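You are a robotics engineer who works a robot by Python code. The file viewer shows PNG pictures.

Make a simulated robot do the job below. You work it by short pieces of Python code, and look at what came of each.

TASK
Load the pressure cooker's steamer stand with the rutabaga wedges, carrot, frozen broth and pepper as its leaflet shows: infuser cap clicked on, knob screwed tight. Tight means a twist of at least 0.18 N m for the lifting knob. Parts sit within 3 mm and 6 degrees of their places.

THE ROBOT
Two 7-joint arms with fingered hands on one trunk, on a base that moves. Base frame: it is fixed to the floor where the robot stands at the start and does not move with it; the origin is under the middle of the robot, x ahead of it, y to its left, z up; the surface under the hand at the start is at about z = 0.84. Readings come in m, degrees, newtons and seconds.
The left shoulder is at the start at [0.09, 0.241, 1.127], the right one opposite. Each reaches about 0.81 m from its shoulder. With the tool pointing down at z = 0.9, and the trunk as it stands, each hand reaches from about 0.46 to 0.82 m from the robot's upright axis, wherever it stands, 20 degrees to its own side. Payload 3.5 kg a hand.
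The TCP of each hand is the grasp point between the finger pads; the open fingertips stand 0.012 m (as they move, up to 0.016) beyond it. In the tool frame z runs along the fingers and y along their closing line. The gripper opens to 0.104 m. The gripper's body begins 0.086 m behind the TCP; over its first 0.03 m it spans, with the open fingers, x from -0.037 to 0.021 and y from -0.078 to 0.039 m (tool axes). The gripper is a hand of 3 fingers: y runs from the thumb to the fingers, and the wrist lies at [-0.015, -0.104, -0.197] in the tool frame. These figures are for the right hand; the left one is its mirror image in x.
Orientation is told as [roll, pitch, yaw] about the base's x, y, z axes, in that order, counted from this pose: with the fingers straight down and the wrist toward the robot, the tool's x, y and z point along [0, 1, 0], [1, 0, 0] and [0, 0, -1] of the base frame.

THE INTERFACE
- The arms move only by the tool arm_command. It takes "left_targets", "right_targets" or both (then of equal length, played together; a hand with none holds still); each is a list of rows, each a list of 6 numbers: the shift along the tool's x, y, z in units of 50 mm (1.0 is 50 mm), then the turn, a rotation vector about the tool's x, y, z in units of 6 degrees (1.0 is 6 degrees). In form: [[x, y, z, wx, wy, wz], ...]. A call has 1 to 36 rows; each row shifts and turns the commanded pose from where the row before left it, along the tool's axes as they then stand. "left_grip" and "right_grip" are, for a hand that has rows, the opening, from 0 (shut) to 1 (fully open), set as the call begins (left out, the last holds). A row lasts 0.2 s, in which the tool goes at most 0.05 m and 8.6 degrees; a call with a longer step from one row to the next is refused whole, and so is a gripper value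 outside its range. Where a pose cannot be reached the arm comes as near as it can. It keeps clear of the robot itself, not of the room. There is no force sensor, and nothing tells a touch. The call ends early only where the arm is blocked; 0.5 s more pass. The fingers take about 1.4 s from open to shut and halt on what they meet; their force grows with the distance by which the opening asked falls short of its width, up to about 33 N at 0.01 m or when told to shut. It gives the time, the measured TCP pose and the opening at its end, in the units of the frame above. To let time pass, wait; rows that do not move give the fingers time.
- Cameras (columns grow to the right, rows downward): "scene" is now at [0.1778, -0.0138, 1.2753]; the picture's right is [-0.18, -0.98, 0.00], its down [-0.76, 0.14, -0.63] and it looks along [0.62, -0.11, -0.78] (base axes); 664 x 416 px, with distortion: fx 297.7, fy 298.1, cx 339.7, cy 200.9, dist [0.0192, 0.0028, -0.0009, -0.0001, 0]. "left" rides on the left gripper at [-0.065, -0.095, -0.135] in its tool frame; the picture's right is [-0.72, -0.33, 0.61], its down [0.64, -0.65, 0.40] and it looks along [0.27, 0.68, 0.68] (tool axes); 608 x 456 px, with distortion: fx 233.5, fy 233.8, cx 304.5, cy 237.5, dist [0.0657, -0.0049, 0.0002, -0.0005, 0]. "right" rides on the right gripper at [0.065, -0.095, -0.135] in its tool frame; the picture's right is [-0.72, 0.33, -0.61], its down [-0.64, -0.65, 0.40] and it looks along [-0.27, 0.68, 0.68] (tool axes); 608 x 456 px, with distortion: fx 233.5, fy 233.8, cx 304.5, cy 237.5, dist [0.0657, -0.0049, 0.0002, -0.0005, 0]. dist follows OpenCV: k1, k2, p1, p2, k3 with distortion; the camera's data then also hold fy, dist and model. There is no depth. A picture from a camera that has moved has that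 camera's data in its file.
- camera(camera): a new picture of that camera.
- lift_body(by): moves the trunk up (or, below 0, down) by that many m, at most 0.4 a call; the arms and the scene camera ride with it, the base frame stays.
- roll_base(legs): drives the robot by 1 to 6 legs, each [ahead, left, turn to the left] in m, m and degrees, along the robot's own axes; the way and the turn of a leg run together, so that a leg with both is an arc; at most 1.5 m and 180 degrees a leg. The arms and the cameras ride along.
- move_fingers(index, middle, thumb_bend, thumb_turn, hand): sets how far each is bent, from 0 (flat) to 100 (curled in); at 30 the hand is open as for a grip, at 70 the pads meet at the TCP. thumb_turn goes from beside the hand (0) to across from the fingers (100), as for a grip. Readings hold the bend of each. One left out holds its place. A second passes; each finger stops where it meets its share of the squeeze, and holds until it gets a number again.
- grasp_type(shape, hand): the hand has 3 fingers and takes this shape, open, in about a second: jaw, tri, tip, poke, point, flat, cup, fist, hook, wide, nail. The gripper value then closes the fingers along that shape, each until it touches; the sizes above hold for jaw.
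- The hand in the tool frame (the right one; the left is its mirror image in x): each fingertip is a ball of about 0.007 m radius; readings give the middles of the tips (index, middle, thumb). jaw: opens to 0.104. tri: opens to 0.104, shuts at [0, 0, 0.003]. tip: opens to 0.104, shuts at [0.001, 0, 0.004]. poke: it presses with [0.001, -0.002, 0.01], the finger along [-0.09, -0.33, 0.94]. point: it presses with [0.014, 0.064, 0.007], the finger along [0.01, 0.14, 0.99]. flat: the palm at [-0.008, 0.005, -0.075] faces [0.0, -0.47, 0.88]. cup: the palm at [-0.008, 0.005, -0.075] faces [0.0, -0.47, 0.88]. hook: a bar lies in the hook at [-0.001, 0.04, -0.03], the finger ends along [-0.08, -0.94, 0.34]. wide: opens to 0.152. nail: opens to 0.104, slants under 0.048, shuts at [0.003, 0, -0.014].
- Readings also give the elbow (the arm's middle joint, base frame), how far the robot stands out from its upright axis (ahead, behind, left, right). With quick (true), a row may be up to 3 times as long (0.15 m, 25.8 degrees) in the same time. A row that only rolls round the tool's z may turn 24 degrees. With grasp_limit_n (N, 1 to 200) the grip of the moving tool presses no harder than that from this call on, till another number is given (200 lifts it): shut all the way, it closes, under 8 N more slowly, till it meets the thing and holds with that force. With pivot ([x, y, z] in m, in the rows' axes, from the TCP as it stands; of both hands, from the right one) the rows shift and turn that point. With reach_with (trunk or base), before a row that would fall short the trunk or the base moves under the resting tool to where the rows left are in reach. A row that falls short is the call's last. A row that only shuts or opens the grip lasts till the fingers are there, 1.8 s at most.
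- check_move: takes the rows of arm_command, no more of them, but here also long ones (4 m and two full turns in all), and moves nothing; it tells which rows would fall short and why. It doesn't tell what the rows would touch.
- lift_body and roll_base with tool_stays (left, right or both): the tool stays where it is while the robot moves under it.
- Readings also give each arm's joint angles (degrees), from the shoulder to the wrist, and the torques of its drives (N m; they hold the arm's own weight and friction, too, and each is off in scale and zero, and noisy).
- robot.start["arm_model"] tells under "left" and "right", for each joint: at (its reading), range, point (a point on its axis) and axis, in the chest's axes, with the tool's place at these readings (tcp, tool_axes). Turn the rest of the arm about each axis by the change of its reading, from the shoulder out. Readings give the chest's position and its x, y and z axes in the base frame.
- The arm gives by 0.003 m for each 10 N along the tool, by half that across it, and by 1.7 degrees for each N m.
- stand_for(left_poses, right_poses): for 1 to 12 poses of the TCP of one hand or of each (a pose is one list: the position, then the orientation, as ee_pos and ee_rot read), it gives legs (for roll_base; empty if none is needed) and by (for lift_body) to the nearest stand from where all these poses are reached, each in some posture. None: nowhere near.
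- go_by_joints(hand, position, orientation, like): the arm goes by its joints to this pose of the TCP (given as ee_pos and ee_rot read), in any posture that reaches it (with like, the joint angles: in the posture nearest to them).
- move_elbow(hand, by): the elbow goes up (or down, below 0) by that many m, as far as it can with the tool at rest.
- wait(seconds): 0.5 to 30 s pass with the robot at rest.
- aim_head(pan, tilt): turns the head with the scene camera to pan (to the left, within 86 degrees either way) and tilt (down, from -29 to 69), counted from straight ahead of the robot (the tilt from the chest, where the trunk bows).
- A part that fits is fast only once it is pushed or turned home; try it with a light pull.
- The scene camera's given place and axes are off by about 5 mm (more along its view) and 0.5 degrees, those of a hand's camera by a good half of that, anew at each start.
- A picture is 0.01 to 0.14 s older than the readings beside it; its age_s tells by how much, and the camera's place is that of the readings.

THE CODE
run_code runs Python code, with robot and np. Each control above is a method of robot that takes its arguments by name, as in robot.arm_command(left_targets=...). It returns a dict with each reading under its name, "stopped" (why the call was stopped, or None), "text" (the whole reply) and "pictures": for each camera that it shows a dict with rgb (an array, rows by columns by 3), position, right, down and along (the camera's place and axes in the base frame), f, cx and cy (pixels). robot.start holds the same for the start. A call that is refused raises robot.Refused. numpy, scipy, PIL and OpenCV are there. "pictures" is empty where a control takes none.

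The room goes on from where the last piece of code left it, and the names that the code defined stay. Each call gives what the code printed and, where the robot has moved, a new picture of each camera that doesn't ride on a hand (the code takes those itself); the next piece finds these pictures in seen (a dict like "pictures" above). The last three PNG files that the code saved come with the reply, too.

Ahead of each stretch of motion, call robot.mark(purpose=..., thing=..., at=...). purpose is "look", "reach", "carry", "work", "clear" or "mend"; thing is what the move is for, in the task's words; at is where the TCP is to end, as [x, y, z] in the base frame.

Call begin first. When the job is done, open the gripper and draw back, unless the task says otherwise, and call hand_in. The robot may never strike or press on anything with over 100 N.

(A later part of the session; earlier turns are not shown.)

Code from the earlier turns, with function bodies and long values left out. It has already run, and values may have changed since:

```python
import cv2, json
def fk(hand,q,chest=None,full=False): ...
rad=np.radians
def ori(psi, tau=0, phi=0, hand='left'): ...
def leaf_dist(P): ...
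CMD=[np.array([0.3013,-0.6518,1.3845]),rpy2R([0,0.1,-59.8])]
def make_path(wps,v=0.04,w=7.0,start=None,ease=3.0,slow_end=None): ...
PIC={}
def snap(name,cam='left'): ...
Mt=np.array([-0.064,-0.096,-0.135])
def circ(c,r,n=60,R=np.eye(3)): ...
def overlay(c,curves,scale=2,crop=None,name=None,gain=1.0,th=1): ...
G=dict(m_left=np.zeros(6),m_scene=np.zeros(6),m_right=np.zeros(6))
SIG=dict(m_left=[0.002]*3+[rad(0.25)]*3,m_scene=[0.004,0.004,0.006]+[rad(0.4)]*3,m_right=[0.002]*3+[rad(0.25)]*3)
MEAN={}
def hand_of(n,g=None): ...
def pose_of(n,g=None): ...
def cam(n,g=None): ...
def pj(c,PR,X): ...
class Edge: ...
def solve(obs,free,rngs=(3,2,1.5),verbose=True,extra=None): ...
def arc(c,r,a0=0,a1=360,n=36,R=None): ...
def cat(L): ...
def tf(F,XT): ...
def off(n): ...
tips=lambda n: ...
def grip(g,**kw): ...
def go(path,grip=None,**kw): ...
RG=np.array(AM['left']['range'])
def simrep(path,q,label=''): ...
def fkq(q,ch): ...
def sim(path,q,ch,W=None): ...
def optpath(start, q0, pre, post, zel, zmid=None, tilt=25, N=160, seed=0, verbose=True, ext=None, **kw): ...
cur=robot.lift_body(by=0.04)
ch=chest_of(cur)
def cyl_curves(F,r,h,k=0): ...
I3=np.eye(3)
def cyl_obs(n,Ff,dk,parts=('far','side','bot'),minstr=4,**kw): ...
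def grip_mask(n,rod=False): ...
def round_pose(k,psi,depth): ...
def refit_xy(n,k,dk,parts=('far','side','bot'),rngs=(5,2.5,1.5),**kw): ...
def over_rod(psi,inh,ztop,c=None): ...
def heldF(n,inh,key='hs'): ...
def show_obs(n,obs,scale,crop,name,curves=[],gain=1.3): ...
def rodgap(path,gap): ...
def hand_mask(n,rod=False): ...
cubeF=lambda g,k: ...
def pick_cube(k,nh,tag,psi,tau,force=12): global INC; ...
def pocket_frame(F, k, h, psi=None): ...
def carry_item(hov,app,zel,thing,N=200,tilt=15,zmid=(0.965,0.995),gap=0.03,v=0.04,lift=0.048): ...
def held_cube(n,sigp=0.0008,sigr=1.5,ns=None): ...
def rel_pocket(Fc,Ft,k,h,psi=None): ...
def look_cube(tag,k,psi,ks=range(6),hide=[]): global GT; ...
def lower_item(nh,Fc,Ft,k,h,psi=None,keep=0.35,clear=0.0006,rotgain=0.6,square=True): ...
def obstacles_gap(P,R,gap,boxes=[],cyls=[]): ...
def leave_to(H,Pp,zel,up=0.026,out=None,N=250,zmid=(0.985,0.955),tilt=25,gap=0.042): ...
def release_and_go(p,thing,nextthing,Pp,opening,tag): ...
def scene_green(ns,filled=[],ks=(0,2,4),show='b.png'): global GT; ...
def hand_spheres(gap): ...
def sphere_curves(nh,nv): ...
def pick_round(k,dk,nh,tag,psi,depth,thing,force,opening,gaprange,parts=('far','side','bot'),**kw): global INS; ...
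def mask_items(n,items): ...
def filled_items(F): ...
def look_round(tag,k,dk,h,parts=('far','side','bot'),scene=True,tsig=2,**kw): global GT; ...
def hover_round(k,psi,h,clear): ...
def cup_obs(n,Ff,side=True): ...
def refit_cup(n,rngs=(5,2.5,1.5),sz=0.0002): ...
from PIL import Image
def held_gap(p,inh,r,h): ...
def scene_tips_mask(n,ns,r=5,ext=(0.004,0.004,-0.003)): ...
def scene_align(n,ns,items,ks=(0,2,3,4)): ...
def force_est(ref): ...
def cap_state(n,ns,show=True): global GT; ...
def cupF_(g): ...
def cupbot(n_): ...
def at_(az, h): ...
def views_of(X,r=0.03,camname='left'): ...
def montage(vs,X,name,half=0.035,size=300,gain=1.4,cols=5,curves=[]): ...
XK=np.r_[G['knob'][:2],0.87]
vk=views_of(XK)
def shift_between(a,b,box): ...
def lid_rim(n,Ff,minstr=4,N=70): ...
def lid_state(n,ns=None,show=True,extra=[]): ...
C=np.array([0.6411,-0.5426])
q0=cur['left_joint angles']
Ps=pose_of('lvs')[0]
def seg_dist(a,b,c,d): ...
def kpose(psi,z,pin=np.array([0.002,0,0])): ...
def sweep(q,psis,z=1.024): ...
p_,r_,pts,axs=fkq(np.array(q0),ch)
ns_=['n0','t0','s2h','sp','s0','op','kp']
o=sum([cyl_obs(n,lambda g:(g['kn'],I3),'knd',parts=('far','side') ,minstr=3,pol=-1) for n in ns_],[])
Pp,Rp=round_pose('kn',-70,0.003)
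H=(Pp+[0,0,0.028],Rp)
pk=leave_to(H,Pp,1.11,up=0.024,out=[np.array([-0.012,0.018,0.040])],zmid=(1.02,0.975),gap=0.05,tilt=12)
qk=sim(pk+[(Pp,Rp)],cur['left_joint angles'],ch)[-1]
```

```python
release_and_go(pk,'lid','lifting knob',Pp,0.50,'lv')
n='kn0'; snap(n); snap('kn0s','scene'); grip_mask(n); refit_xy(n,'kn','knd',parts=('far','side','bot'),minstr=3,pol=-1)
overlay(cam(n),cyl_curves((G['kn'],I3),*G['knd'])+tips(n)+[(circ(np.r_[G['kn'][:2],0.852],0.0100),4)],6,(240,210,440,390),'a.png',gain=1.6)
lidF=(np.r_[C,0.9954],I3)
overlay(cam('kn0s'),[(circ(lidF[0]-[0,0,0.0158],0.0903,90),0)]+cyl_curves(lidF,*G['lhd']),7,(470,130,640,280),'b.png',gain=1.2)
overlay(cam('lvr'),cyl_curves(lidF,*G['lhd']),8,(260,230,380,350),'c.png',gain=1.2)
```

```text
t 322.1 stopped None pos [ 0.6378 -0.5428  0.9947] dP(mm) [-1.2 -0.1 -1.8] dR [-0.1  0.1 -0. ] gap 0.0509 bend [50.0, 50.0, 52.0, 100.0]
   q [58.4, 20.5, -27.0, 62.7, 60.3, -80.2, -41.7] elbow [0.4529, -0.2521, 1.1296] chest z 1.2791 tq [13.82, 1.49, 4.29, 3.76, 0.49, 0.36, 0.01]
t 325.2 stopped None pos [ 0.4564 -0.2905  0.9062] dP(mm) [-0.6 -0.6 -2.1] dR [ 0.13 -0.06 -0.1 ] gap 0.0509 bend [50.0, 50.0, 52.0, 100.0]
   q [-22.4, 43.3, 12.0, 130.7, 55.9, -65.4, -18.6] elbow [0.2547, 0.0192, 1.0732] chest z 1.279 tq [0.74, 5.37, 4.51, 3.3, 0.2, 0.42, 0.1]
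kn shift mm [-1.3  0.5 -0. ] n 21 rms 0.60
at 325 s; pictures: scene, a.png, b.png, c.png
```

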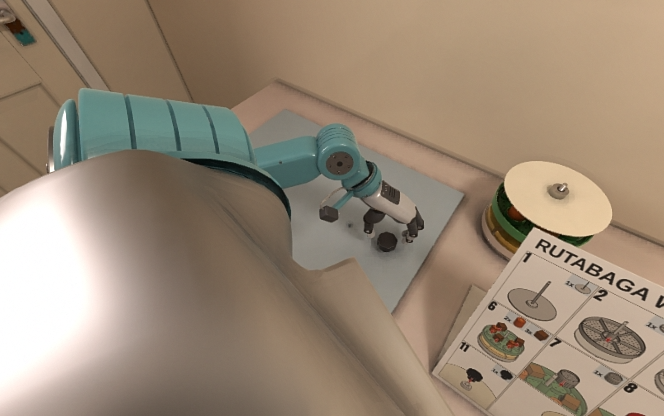

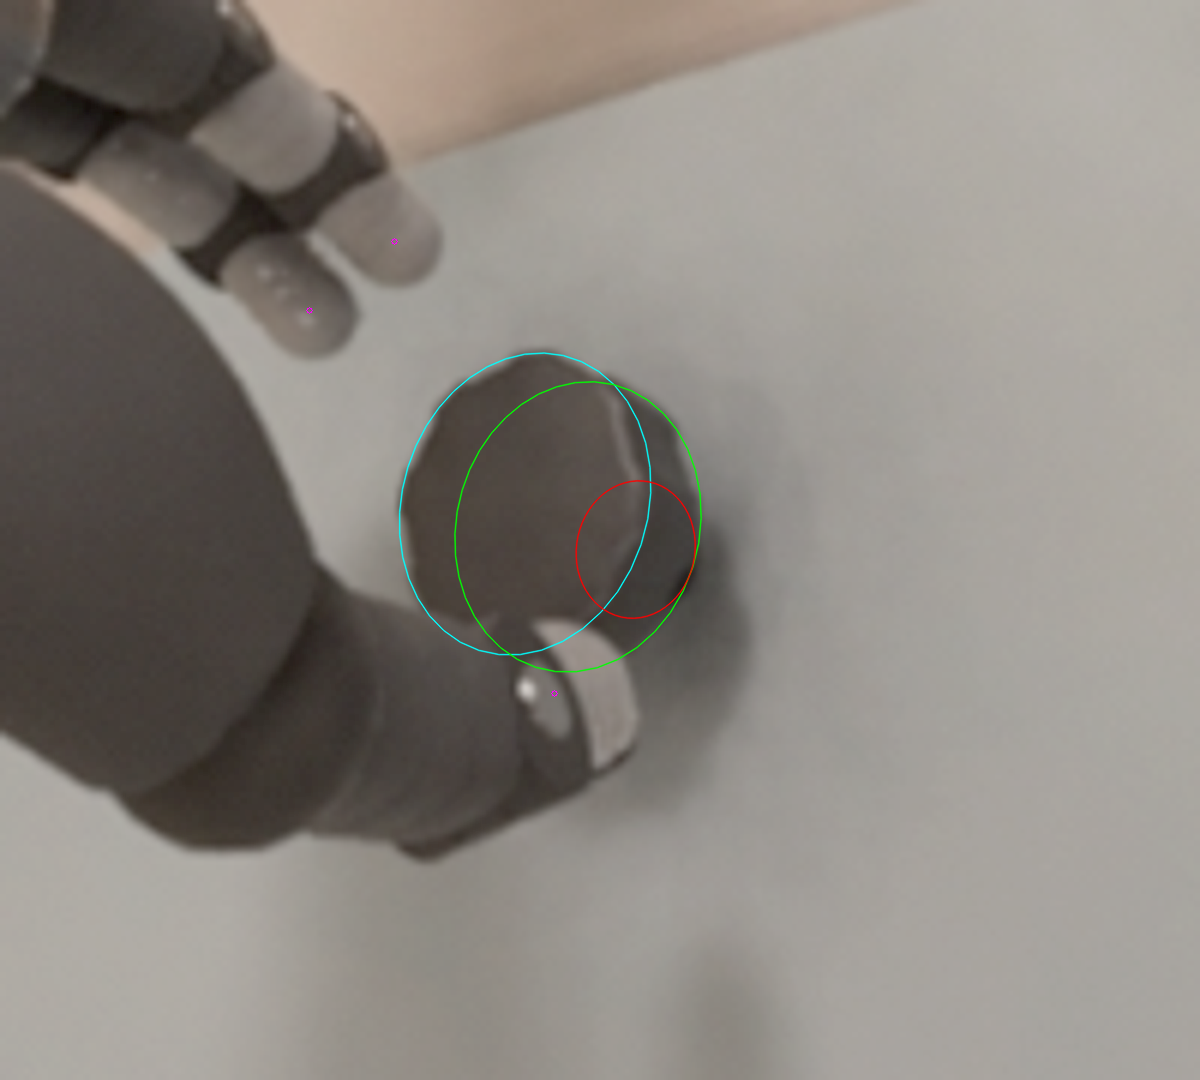

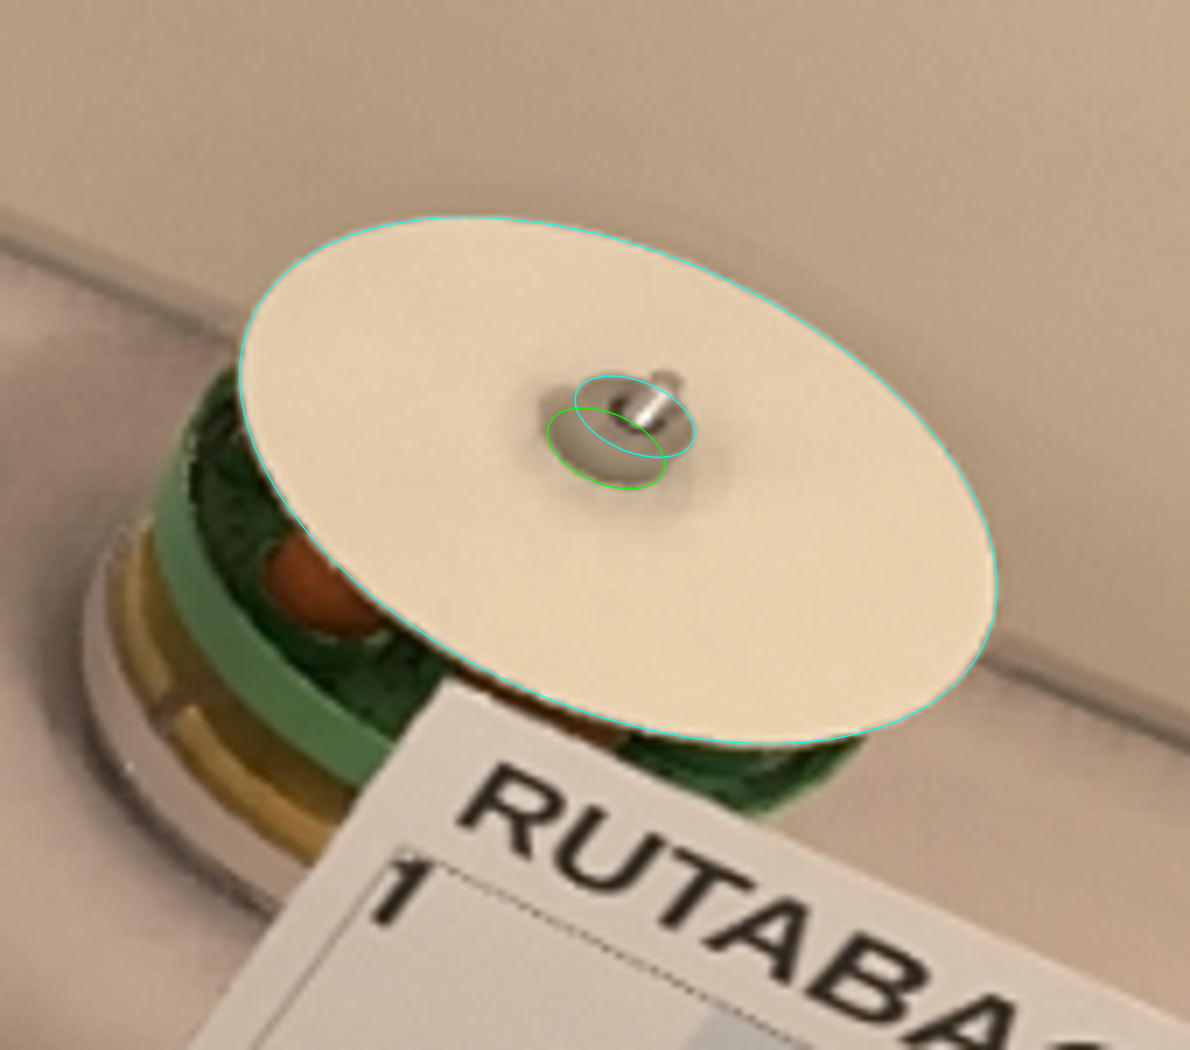

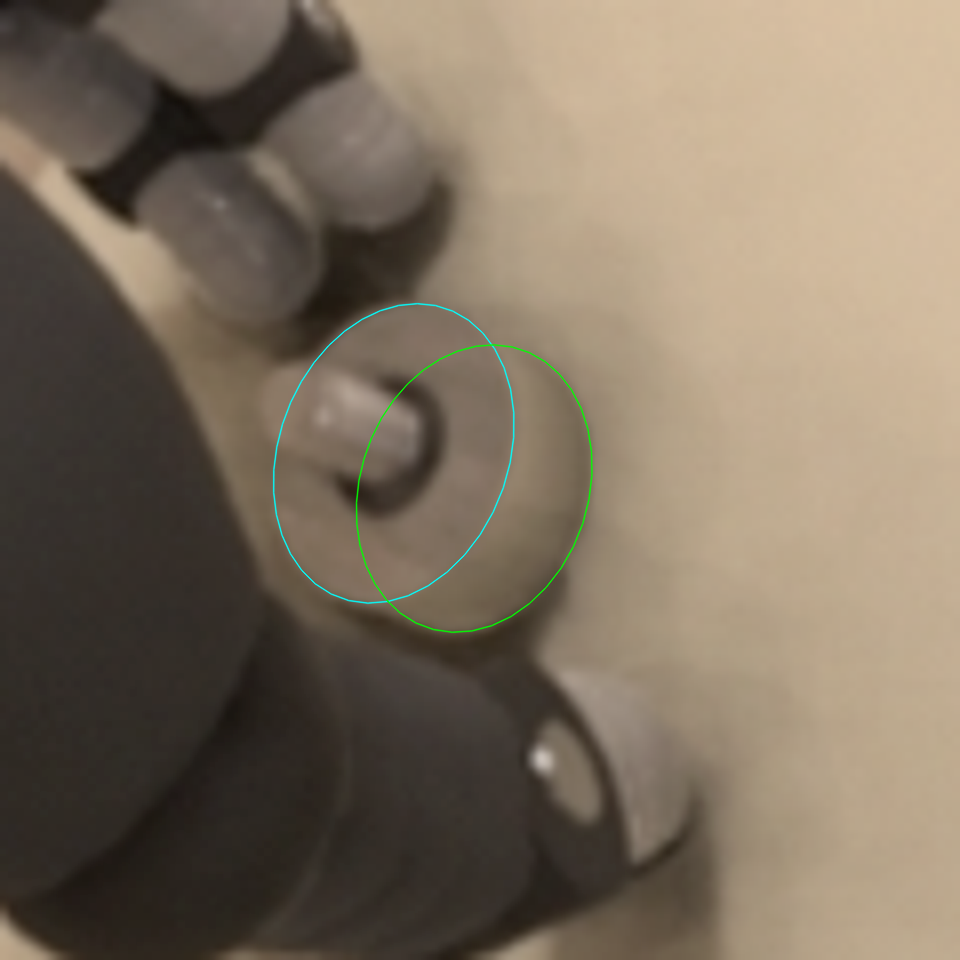

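```python
def rect(n,c,half=0.028,px=420,gain=2.0):
    g_=np.linspace(-half,half,px); X,Y=np.meshgrid(g_,-g_); Pt=np.c_[X.ravel()+c[0],Y.ravel()+c[1],np.full(X.size,c[2])]
    u=pj(PIC[n],pose_of(n),Pt).reshape(px,px,2).astype(np.float32)
    return np.clip(cv2.remap(PIC[n]['rgb'],u[...,0],u[...,1],cv2.INTER_CUBIC).astype(float)*gain,0,255).astype(np.uint8)
Image.fromarray(np.vstack([np.hstack([rect(n_,G['kn']) for n_ in r_]) for r_ in (('kn0','n0','t0'),('c2','s2h','kn0s'))])).save('a.png')
```

```text
at 325 s; pictures: a.png
```

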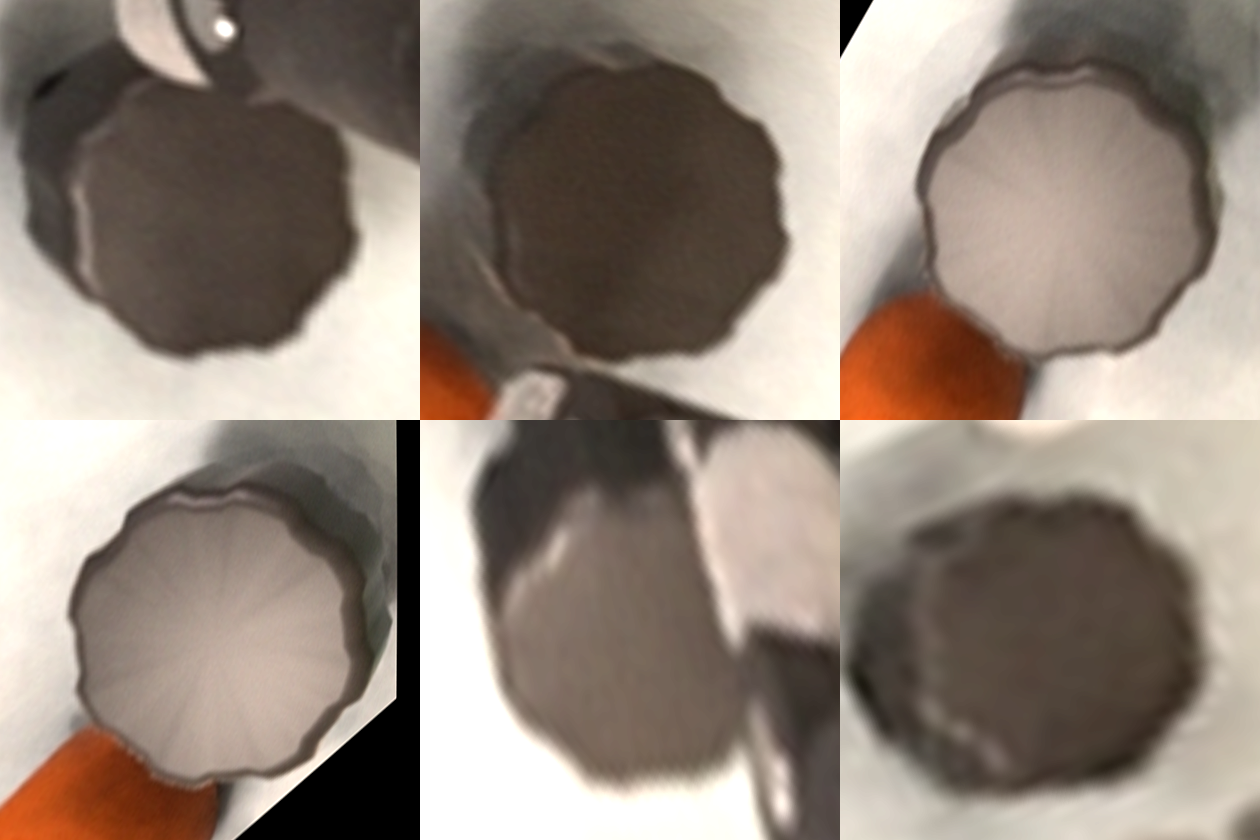

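```python
def lob(g,a0,a1,z,N,yawkey='ky',back=False):
    # lobed outline between the angles a0..a1 (deg), as arc() would give it
    X,T=arc([0,0,z],1.0,a0,a1,N); th=np.arctan2(X[:,1],X[:,0]); r0,a=g['kl'][:2]; ph=10*(th-g[yawkey][0]); r=r0+a*np.cos(ph); dr=-10*a*np.sin(ph)
    sg=np.sign(np.cross(np.c_[np.cos(th),np.sin(th),0*th],T)[:,2])
    Tn=np.c_[dr*np.cos(th)-r*np.sin(th),dr*np.sin(th)+r*np.cos(th),0*th]*sg[:,None]; Tn/=np.linalg.norm(Tn,axis=1)[:,None]
    return np.c_[r*np.cos(th),r*np.sin(th),0*th+z],Tn
def knob_obs(n,Ff,parts=('far','bot'),N=40,yawkey='ky',minstr=3,**kw):
    cp=pose_of(n)[0]; P,R=Ff(G); d=R.T@(cp-P); a=np.degrees(np.arctan2(d[1],d[0])); b=np.degrees(np.arccos(min(0.99,0.0195/np.hypot(d[0],d[1]))))
    def f(g):
        L=[]
        if 'far' in parts: L.append(lob(g,a+b+14,a+360-b-14,-0.0005,N,yawkey))
        if 'bot' in parts: L.append(lob(g,a-b+14,a+b-14,-g['kl'][2],N*3//4,yawkey))
        return tf(Ff(g),cat(L))
    return [Edge(n,f,name='knob',minstr=minstr,sig=0.4,pol=-1,**kw)]
def knob_curves(F,yaw=None):
    th=np.linspace(0,2*np.pi,121); r=G['kl'][0]+G['kl'][1]*np.cos(10*(th-(G['ky'][0] if yaw is None else yaw))); X=np.c_[r*np.cos(th),r*np.sin(th),0*th]
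    return [(F[0]+X@F[1].T,0),(F[0]+(X-[0,0,G['kl'][2]])@F[1].T,2),(circ(F[0]-0.0313*F[1][:,2],0.010,30,F[1]),4)]
G['kl']=np.array([0.0194,0.0005,0.0135]); G['ky']=np.array([rad(-12)]); SIG['ky']=[0.3]; MEAN['ky']=G['ky'].copy(); SIG['kl']=[0.001,0.0004,0.002]; MEAN['kl']=G['kl'].copy(); SIG['kn']=[0.003,0.003,0.002]; MEAN['kn']=G['kn'].copy()
KF=lambda g:(g['kn'],I3)
grip_mask('kn0'); PIC['kn0s'].pop('mask',None)
o=knob_obs('kn0',KF)+knob_obs('n0',KF,('far',))+knob_obs('s2h',KF,('far',),20)+knob_obs('op',KF,('far',),20)+knob_obs('kp',KF,('far',),20)+knob_obs('sp',KF,('far',),20)
solve(o,['kn','kl','ky','d_n0','d_s2h','d_op','d_kp','d_sp'],rngs=(3,2,1.5),verbose=True); SIG.pop('kl'); SIG.pop('kn')
show_obs('kn0',o,9,(280,250,380,340),'a.png',knob_curves(KF(G)),gain=1.8)
```

```text
kn0/knob:50,0.62 n0/knob:40,0.66 s2h/knob:12,0.33 op/knob:20,0.22 kp/knob:20,0.24 sp/knob:19,0.27
kn [ 0.4582 -0.2899  0.8843] +- [0.0003 0.0002 0.0004]
kl [0.0193 0.0001 0.0167] +- [0.0001 0.0001 0.0005]
ky [0.0191] +- [0.0501]
d_n0 [-0.8  0.3 -0.6] [-0.    0.01  0.01] +- [0.3 0.2 0.4] [0.06 0.06 0.06]
d_s2h [-0.5  0.1 -0.3] [ 0.01  0.   -0.01] +- [0.3 0.4 0.4] [0.06 0.06 0.06]
d_op [-0.4  0.1 -0.5] [ 0.03  0.01 -0.02] +- [0.3 0.4 0.3] [0.06 0.06 0.06]
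d_kp [-0.3  0.2 -0.6] [ 0.04  0.01 -0.01] +- [0.4 0.4 0.3] [0.06 0.06 0.06]
d_sp [-0.8 -0.2  0.1] [-0.    0.   -0.03] +- [0.3 0.5 0.3] [0.06 0.06 0.06]
at 325 s; pictures: a.png
```

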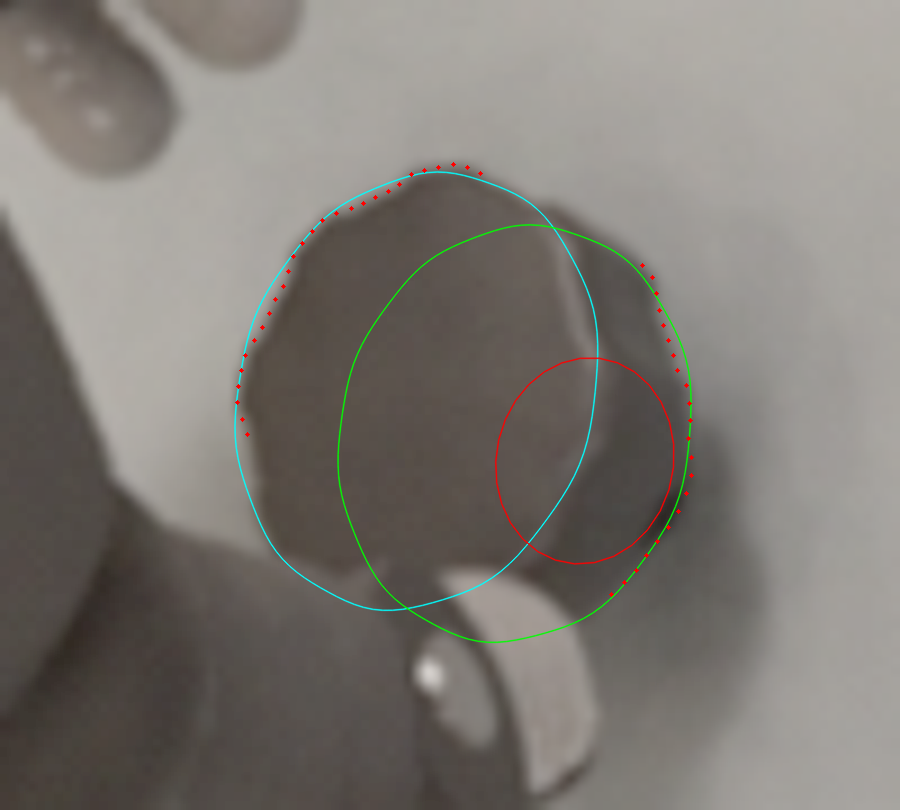

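```python
def radial(n,c,a0,a1,pol=1,r0=0.016,r1=0.023):
    th=rad(np.arange(a0,a1,2.0)); rr=np.linspace(r0,r1,71); Pt=np.stack([c[0]+np.outer(np.cos(th),rr),c[1]+np.outer(np.sin(th),rr),np.full((len(th),len(rr)),c[2])],-1)
    u=pj(PIC[n],pose_of(n),Pt.reshape(-1,3)).reshape(len(th),len(rr),2).astype(np.float32)
    I=cv2.remap(PIC[n]['rgb'].astype(np.float32).mean(2),u[...,0],u[...,1],cv2.INTER_CUBIC); d=pol*np.gradient(cv2.GaussianBlur(I,(0,0),sigmaX=2,sigmaY=0.5),axis=1)
    return th,rr[d.argmax(1)]
c=np.r_[G['kn'][:2],0.8835]
for n_,a0,a1,pol in (('kn0',-130,35,1),('n0',-110,80,1),('t0',-20,220,-1),('c2',-20,220,-1)):
    th,r_=radial(n_,c,a0,a1,pol,0.0145 if pol<0 else 0.016); out=[]
    for N in (6,7,8,9,10,11,12):
        A=np.c_[np.ones_like(th),np.cos(th),np.sin(th),np.cos(N*th),np.sin(N*th)]; x=np.linalg.lstsq(A,r_,rcond=None)[0]; out.append((N,round(float(np.std(r_-A@x)*1000),2),round(float(np.hypot(x[3],x[4])*1000),2),round(float(np.degrees(np.arctan2(x[4],x[3]))/N),1)))
    print(n_,out)
```

```text
kn0 [(6, 0.55, 0.19, -11.1), (7, 0.35, 0.64, -13.1), (8, 0.22, 0.73, -17.2), (9, 0.46, 0.47, -19.9), (10, 0.56, 0.02, 16.4), (11, 0.55, 0.16, -8.3), (12, 0.56, 0.06, -8.5)]
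n0 [(6, 0.55, 0.02, 4.9), (7, 0.44, 0.49, -17.0), (8, 0.23, 0.71, -16.7), (9, 0.46, 0.46, -16.0), (10, 0.55, 0.04, -2.7), (11, 0.54, 0.16, 0.5), (12, 0.55, 0.03, 7.9)]
t0 [(6, 0.68, 0.41, -26.1), (7, 0.73, 0.15, 15.6), (8, 0.66, 0.45, -17.5), (9, 0.73, 0.09, -15.1), (10, 0.72, 0.19, -11.2), (11, 0.73, 0.17, -14.4), (12, 0.73, 0.09, -8.4)]
c2 [(6, 0.71, 0.39, -24.9), (7, 0.75, 0.21, 15.5), (8, 0.67, 0.52, -17.4), (9, 0.76, 0.07, -15.4), (10, 0.75, 0.22, -10.5), (11, 0.75, 0.14, 14.5), (12, 0.75, 0.15, -11.7)]
at 325 s; pictures: none, as the robot has not moved
```

```python
NL=8
def lob(g,a0,a1,z,N,yawkey='ky'):
    X,T=arc([0,0,z],1.0,a0,a1,N); th=np.arctan2(X[:,1],X[:,0]); r0,a=g['kl'][:2]; ph=NL*(th-g[yawkey][0]); r=r0+a*np.cos(ph); dr=-NL*a*np.sin(ph)
    Tn=np.c_[dr*np.cos(th)-r*np.sin(th),dr*np.sin(th)+r*np.cos(th),0*th]; Tn/=np.linalg.norm(Tn,axis=1)[:,None]
    return np.c_[r*np.cos(th),r*np.sin(th),0*th+z],Tn
def knob_curves(F,yaw=None):
    th=np.linspace(0,2*np.pi,121); r=G['kl'][0]+G['kl'][1]*np.cos(NL*(th-(G['ky'][0] if yaw is None else yaw))); X=np.c_[r*np.cos(th),r*np.sin(th),0*th]
    return [(F[0]+X@F[1].T,0),(F[0]+(X-[0,0,G['kl'][2]])@F[1].T,2),(circ(F[0]-KH*F[1][:,2],0.010,30,F[1]),4)]
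KH=0.032
G['kl']=np.array([0.0194,0.0007,0.0145]); G['ky']=np.array([rad(-17)]); MEAN['ky']=G['ky'].copy(); SIG['kl']=[0.001,0.0002,0.002]; MEAN['kl']=G['kl'].copy(); SIG['kn']=[0.003,0.003,0.002]; MEAN['kn']=G['kn'].copy()
o=knob_obs('kn0',KF)+knob_obs('n0',KF,('far',))+knob_obs('s2h',KF,('far',),20)+knob_obs('op',KF,('far',),20)+knob_obs('kp',KF,('far',),20)+knob_obs('sp',KF,('far',),20)
solve(o,['kn','kl','ky','d_n0','d_s2h','d_op','d_kp','d_sp'],rngs=(3,2,1.5),verbose=True); SIG.pop('kl'); SIG.pop('kn'); KH=G['kn'][2]-0.852
show_obs('kn0',o,9,(280,250,380,340),'c.png',knob_curves(KF(G)),gain=1.8)
Pp,Rp=round_pose('kn',-70,0.0035); dP,dR=off('kn0')
robot.mark(purpose='reach',thing='lifting knob',at=list(map(float,Pp)))
go(make_path([(Pp+0.6*dP,Rp)],v=0.018,w=5),grip=0.52); n='knp'; snap(n); grip_mask(n)
def refit_knob(n,sz=0.0002):
    old=G['kn'].copy(); SIG['kn']=[0.004,0.004,sz]; MEAN['kn']=old.copy(); MEAN['ky']=G['ky'].copy(); o=knob_obs(n,KF); solve(o,['kn','ky'],rngs=(4,2,1.5),verbose=False); SIG.pop('kn')
    r_=o[0].res(G,pose_of(n))*0.4; rms=np.sqrt(np.mean(r_**2)); print('knob shift',np.round((G['kn']-old)*1000,1),'yaw %.1f'%np.degrees(G['ky'][0]),len(r_),'rms %.2f'%rms); return o,len(r_),rms
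o,nn,rms=refit_knob(n); e=round_pose('kn',-70,0.0035)[0]-hand_of(n)[0]; print('grasp offset',np.round(e*1000,1))
show_obs(n,o,8,(260,230,380,350),'a.png',knob_curves(KF(G))+tips(n),gain=1.8)
```

```text
kn0/knob:50,0.54 n0/knob:40,0.19 s2h/knob:12,0.20 op/knob:20,0.16 kp/knob:20,0.16 sp/knob:19,0.28
kn [ 0.458  -0.2898  0.8842] +- [0.0003 0.0002 0.0004]
kl [0.0195 0.0007 0.0148] +- [0.0001 0.     0.0004]
ky [-0.29] +- [0.0107]
d_n0 [-0.8  0.2 -0.8] [-0.    0.01  0.01] +- [0.2 0.2 0.4] [0.06 0.06 0.06]
d_s2h [-1.   0.  -0.4] [ 0.01  0.01 -0.02] +- [0.3 0.4 0.4] [0.06 0.06 0.06]
d_op [-0.5  0.1 -0.7] [ 0.03  0.01 -0.02] +- [0.3 0.4 0.3] [0.06 0.06 0.06]
d_kp [-0.3  0.2 -0.7] [ 0.04  0.02 -0.01] +- [0.4 0.4 0.3] [0.06 0.06 0.06]
d_sp [-0.9 -0.2  0. ] [ 0.    0.   -0.03] +- [0.3 0.5 0.3] [0.06 0.06 0.06]
t 326.2 stopped None pos [ 0.4555 -0.2893  0.8812] dP(mm) [-0.8 -0.2 -1.1] dR [ 0.22 -0.03 -0.1 ] gap 0.0532 bend [49.0, 49.0, 50.0, 100.0]
   q [-22.9, 41.8, 9.4, 127.1, 54.3, -62.0, -21.5] elbow [0.2456, 0.0172, 1.0672] chest z 1.279 tq [1.15, 4.77, 4.4, 3.48, 0.26, 0.55, 0.05]
knob shift [ 0.8 -0.4 -0. ] yaw -16.8 43 rms 0.41
grasp offset [ 0.8 -0.5 -0.8]
at 326 s; pictures: scene, c.png, a.png
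```

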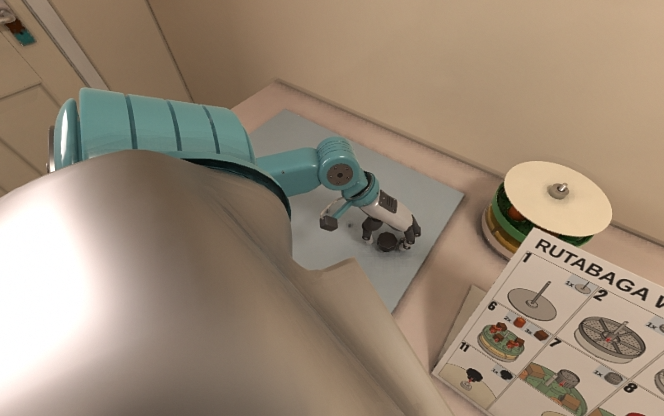

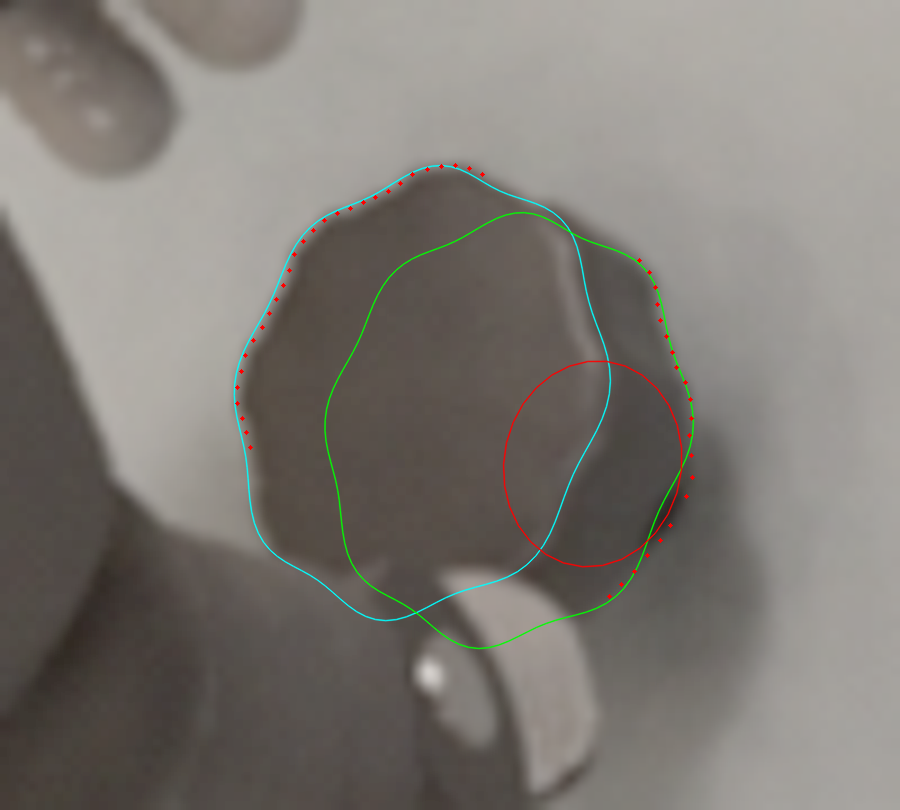

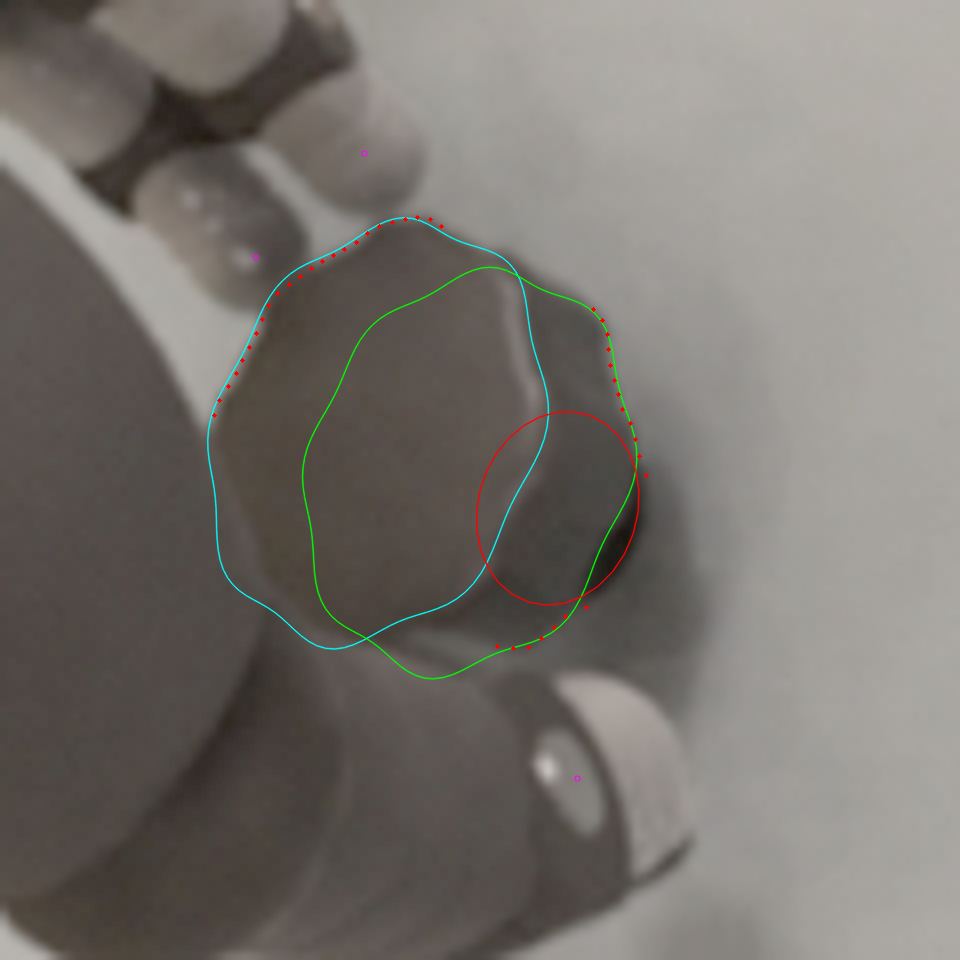

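```python
def knob_obs(n,Ff,parts=('far','bot'),N=40,yawkey='ky',minstr=3,**kw):
    cp=pose_of(n)[0]; P,R=Ff(G); d=R.T@(cp-P); a=np.degrees(np.arctan2(d[1],d[0])); b=np.degrees(np.arccos(min(0.99,0.0195/np.hypot(d[0],d[1]))))
    def f(g):
        L=[]
        if 'far' in parts: L.append(lob(g,a+b+14,a+360-b-14,-0.0005,N,yawkey))
        if 'bot' in parts: L+=[lob(g,a-b+14,a-24,-g['kl'][2],N//3,yawkey),lob(g,a+24,a+b-14,-g['kl'][2],N//3,yawkey)]
        if 'stem' in parts: L.append(arc([0,0,-KH],g['kst'][0],a-32,a+32,8))
        return tf(Ff(g),cat(L))
    return [Edge(n,f,name='knob',minstr=minstr,sig=0.4,pol=-1,**kw)]
grip(0,grasp_limit_n=12); n='kng'; snap(n); grip_mask(n); print(cur['left_fingertips'])
o,nn,rms=refit_knob(n); Ph,Rh=hand_of(n); INS=Rh.T@(G['kn']-Ph); print('in hand',INS)
show_obs(n,o,8,(260,230,380,350),'a.png',knob_curves(KF(G))+tips(n),gain=1.8)
```

```text
t 327.5 stopped None pos [ 0.4555 -0.2897  0.8814] dP(mm) [-0.8 -0.6 -0.9] dR [ 0.13 -0.06 -0.1 ] gap 0.0348 bend [57.0, 57.0, 56.0, 100.0]
   q [-22.8, 41.8, 9.4, 127.2, 54.3, -62.0, -21.5] elbow [0.2456, 0.0172, 1.0672] chest z 1.279 tq [0.59, 5.48, 4.45, 2.79, 0.19, 0.21, -0.01]
[[-0.0055, 0.0244, 0.004], [0.0122, 0.0237, 0.0042], [0.0007, -0.0259, 0.0027]]
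knob shift [-0.3  0.9 -0. ] yaw -15.6 37 rms 0.19
in hand [ 0.0026  0.0005 -0.0024]
at 328 s; pictures: scene, a.png
```

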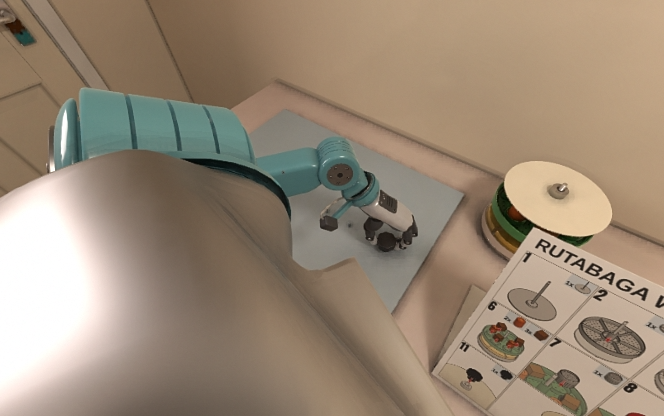

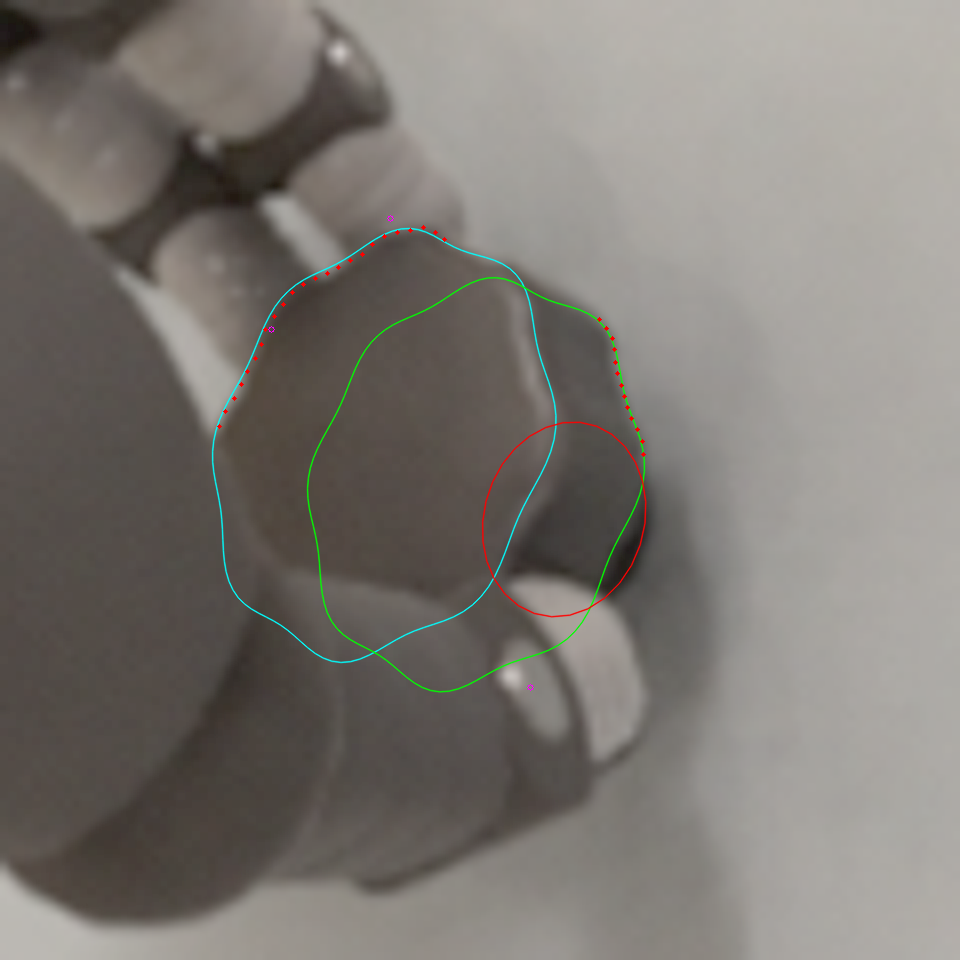

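```python
KYH=G['ky'][0]-rad(-70)   # lobe phase relative to the hand's yaw
hov=over_rod(10,INS,1.0085+0.009+KH); hov=(hov[0]+[0.0003,0.0,0.0008],hov[1]); P0,R0c=CMD[0].copy(),CMD[1].copy()
p,qe=optpath((P0,R0c),cur['left_joint angles'],[(P0+[0,0,0.018],R0c),(P0+[0.001,-0.001,0.034],R0c)],[(hov[0]+[-0.018,0.026,0.005],ori(2)),hov],1.16,zmid=(0.985,1.035),N=250,tilt=15,v=0.04)
simrep(p,cur['left_joint angles'],'carry'); print(rodgap(p,0.035))
for P,R in p:
    b=P+R@(INS+[0,0,KH]); d=np.linalg.norm(b[:2]-C); print(np.round(P,3),'d %.3f'%d,'lid gap %.3f'%np.hypot(max(0,d-0.1),max(0,b[2]-0.983)),'rod gap %.3f'%np.hypot(max(0,d-0.014),max(0,b[2]-1.0085)))
```

```text
cost 29.8 rows 18 [  63.   11.  -40.   77.    5. -107.   68.] m5 step 14 leaf 0.106 Ez 1.137 [  1   4 -20   9  -4   0   2 -12  10  -7]
carry 18 rows end [  63.   11.  -40.   77.    5. -107.   68.] margin 5 (j6) err 0.000 arm-leaflet 0.103 hand-leaflet 0.100 elbow zmin 1.07 elbow r 0.41 min|j6| 62
[253 252 241 215 187 161 138 119 102  87  76  65  55  44  35  32  32  32]
[ 0.456 -0.289  0.889] d 0.313 lid gap 0.213 rod gap 0.299
[ 0.457 -0.289  0.908] d 0.312 lid gap 0.212 rod gap 0.298
[ 0.467 -0.295  0.937] d 0.302 lid gap 0.202 rod gap 0.288
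[ 0.493 -0.308  0.963] d 0.278 lid gap 0.178 rod gap 0.264
[ 0.52  -0.326  0.984] d 0.250 lid gap 0.150 rod gap 0.236
[ 0.536 -0.348  1.002] d 0.223 lid gap 0.123 rod gap 0.209
[ 0.547 -0.369  1.015] d 0.199 lid gap 0.099 rod gap 0.185
[ 0.556 -0.39   1.024] d 0.176 lid gap 0.077 rod gap 0.162
[ 0.565 -0.411  1.032] d 0.154 lid gap 0.057 rod gap 0.140
[ 0.574 -0.43   1.037] d 0.133 lid gap 0.041 rod gap 0.119
[ 0.583 -0.447  1.042] d 0.113 lid gap 0.032 rod gap 0.099
[ 0.592 -0.463  1.046] d 0.095 lid gap 0.033 rod gap 0.082
[ 0.6   -0.479  1.049] d 0.077 lid gap 0.037 rod gap 0.064
[ 0.609 -0.495  1.052] d 0.059 lid gap 0.039 rod gap 0.047
[ 0.62  -0.513  1.053] d 0.038 lid gap 0.040 rod gap 0.028
[ 0.631 -0.53   1.052] d 0.018 lid gap 0.039 rod gap 0.014
[ 0.639 -0.541  1.049] d 0.005 lid gap 0.036 rod gap 0.011
[ 0.641 -0.545  1.048] d 0.000 lid gap 0.035 rod gap 0.010
at 328 s; pictures: none, as the robot has not moved
```

```python
robot.mark(purpose='carry',thing='lifting knob',at=list(map(float,hov[0]-[0,0,0.014])))
go(p); n='kt'; snap(n); snap(n+'s','scene'); print(cur['left_fingertips'],np.round(off(n)[0]*1000,1))
G['hs']=np.zeros(5); Fh=heldF(n,INS); G['ky'][0]=KYH+rad(10)
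overlay(cam(n),knob_curves(Fh(G))+cyl_curves(lidF,*G['lhd']),7,(260,230,420,370),'a.png',gain=1.3)
overlay(cam(n+'s'),[],7,(470,110,640,260),'b.png',gain=1.2)
overlay(cam(n),[(circ(lidF[0]-[0,0,0.0158],0.0903,90),0)],2,None,'c.png')
```

```text
t 331.6 stopped None pos [ 0.6412 -0.5452  1.0448] dP(mm) [-0.2  0.1 -3.3] dR [ 0.13 -0.18 -0.1 ] gap 0.033 bend [58.0, 58.0, 57.0, 100.0]
   q [61.4, 10.2, -38.6, 76.7, 3.6, -106.7, 66.8] elbow [0.4361, -0.309, 1.1324] chest z 1.2802 tq [13.91, -0.21, 4.11, 3.17, -0.56, 0.38, 0.05]
[[-0.006, 0.0229, 0.0037], [0.0111, 0.0227, 0.0043], [0.0007, -0.0259, 0.0027]] [ 0.1 -0.1  1.4]
at 332 s; pictures: scene, a.png, b.png, c.png
```

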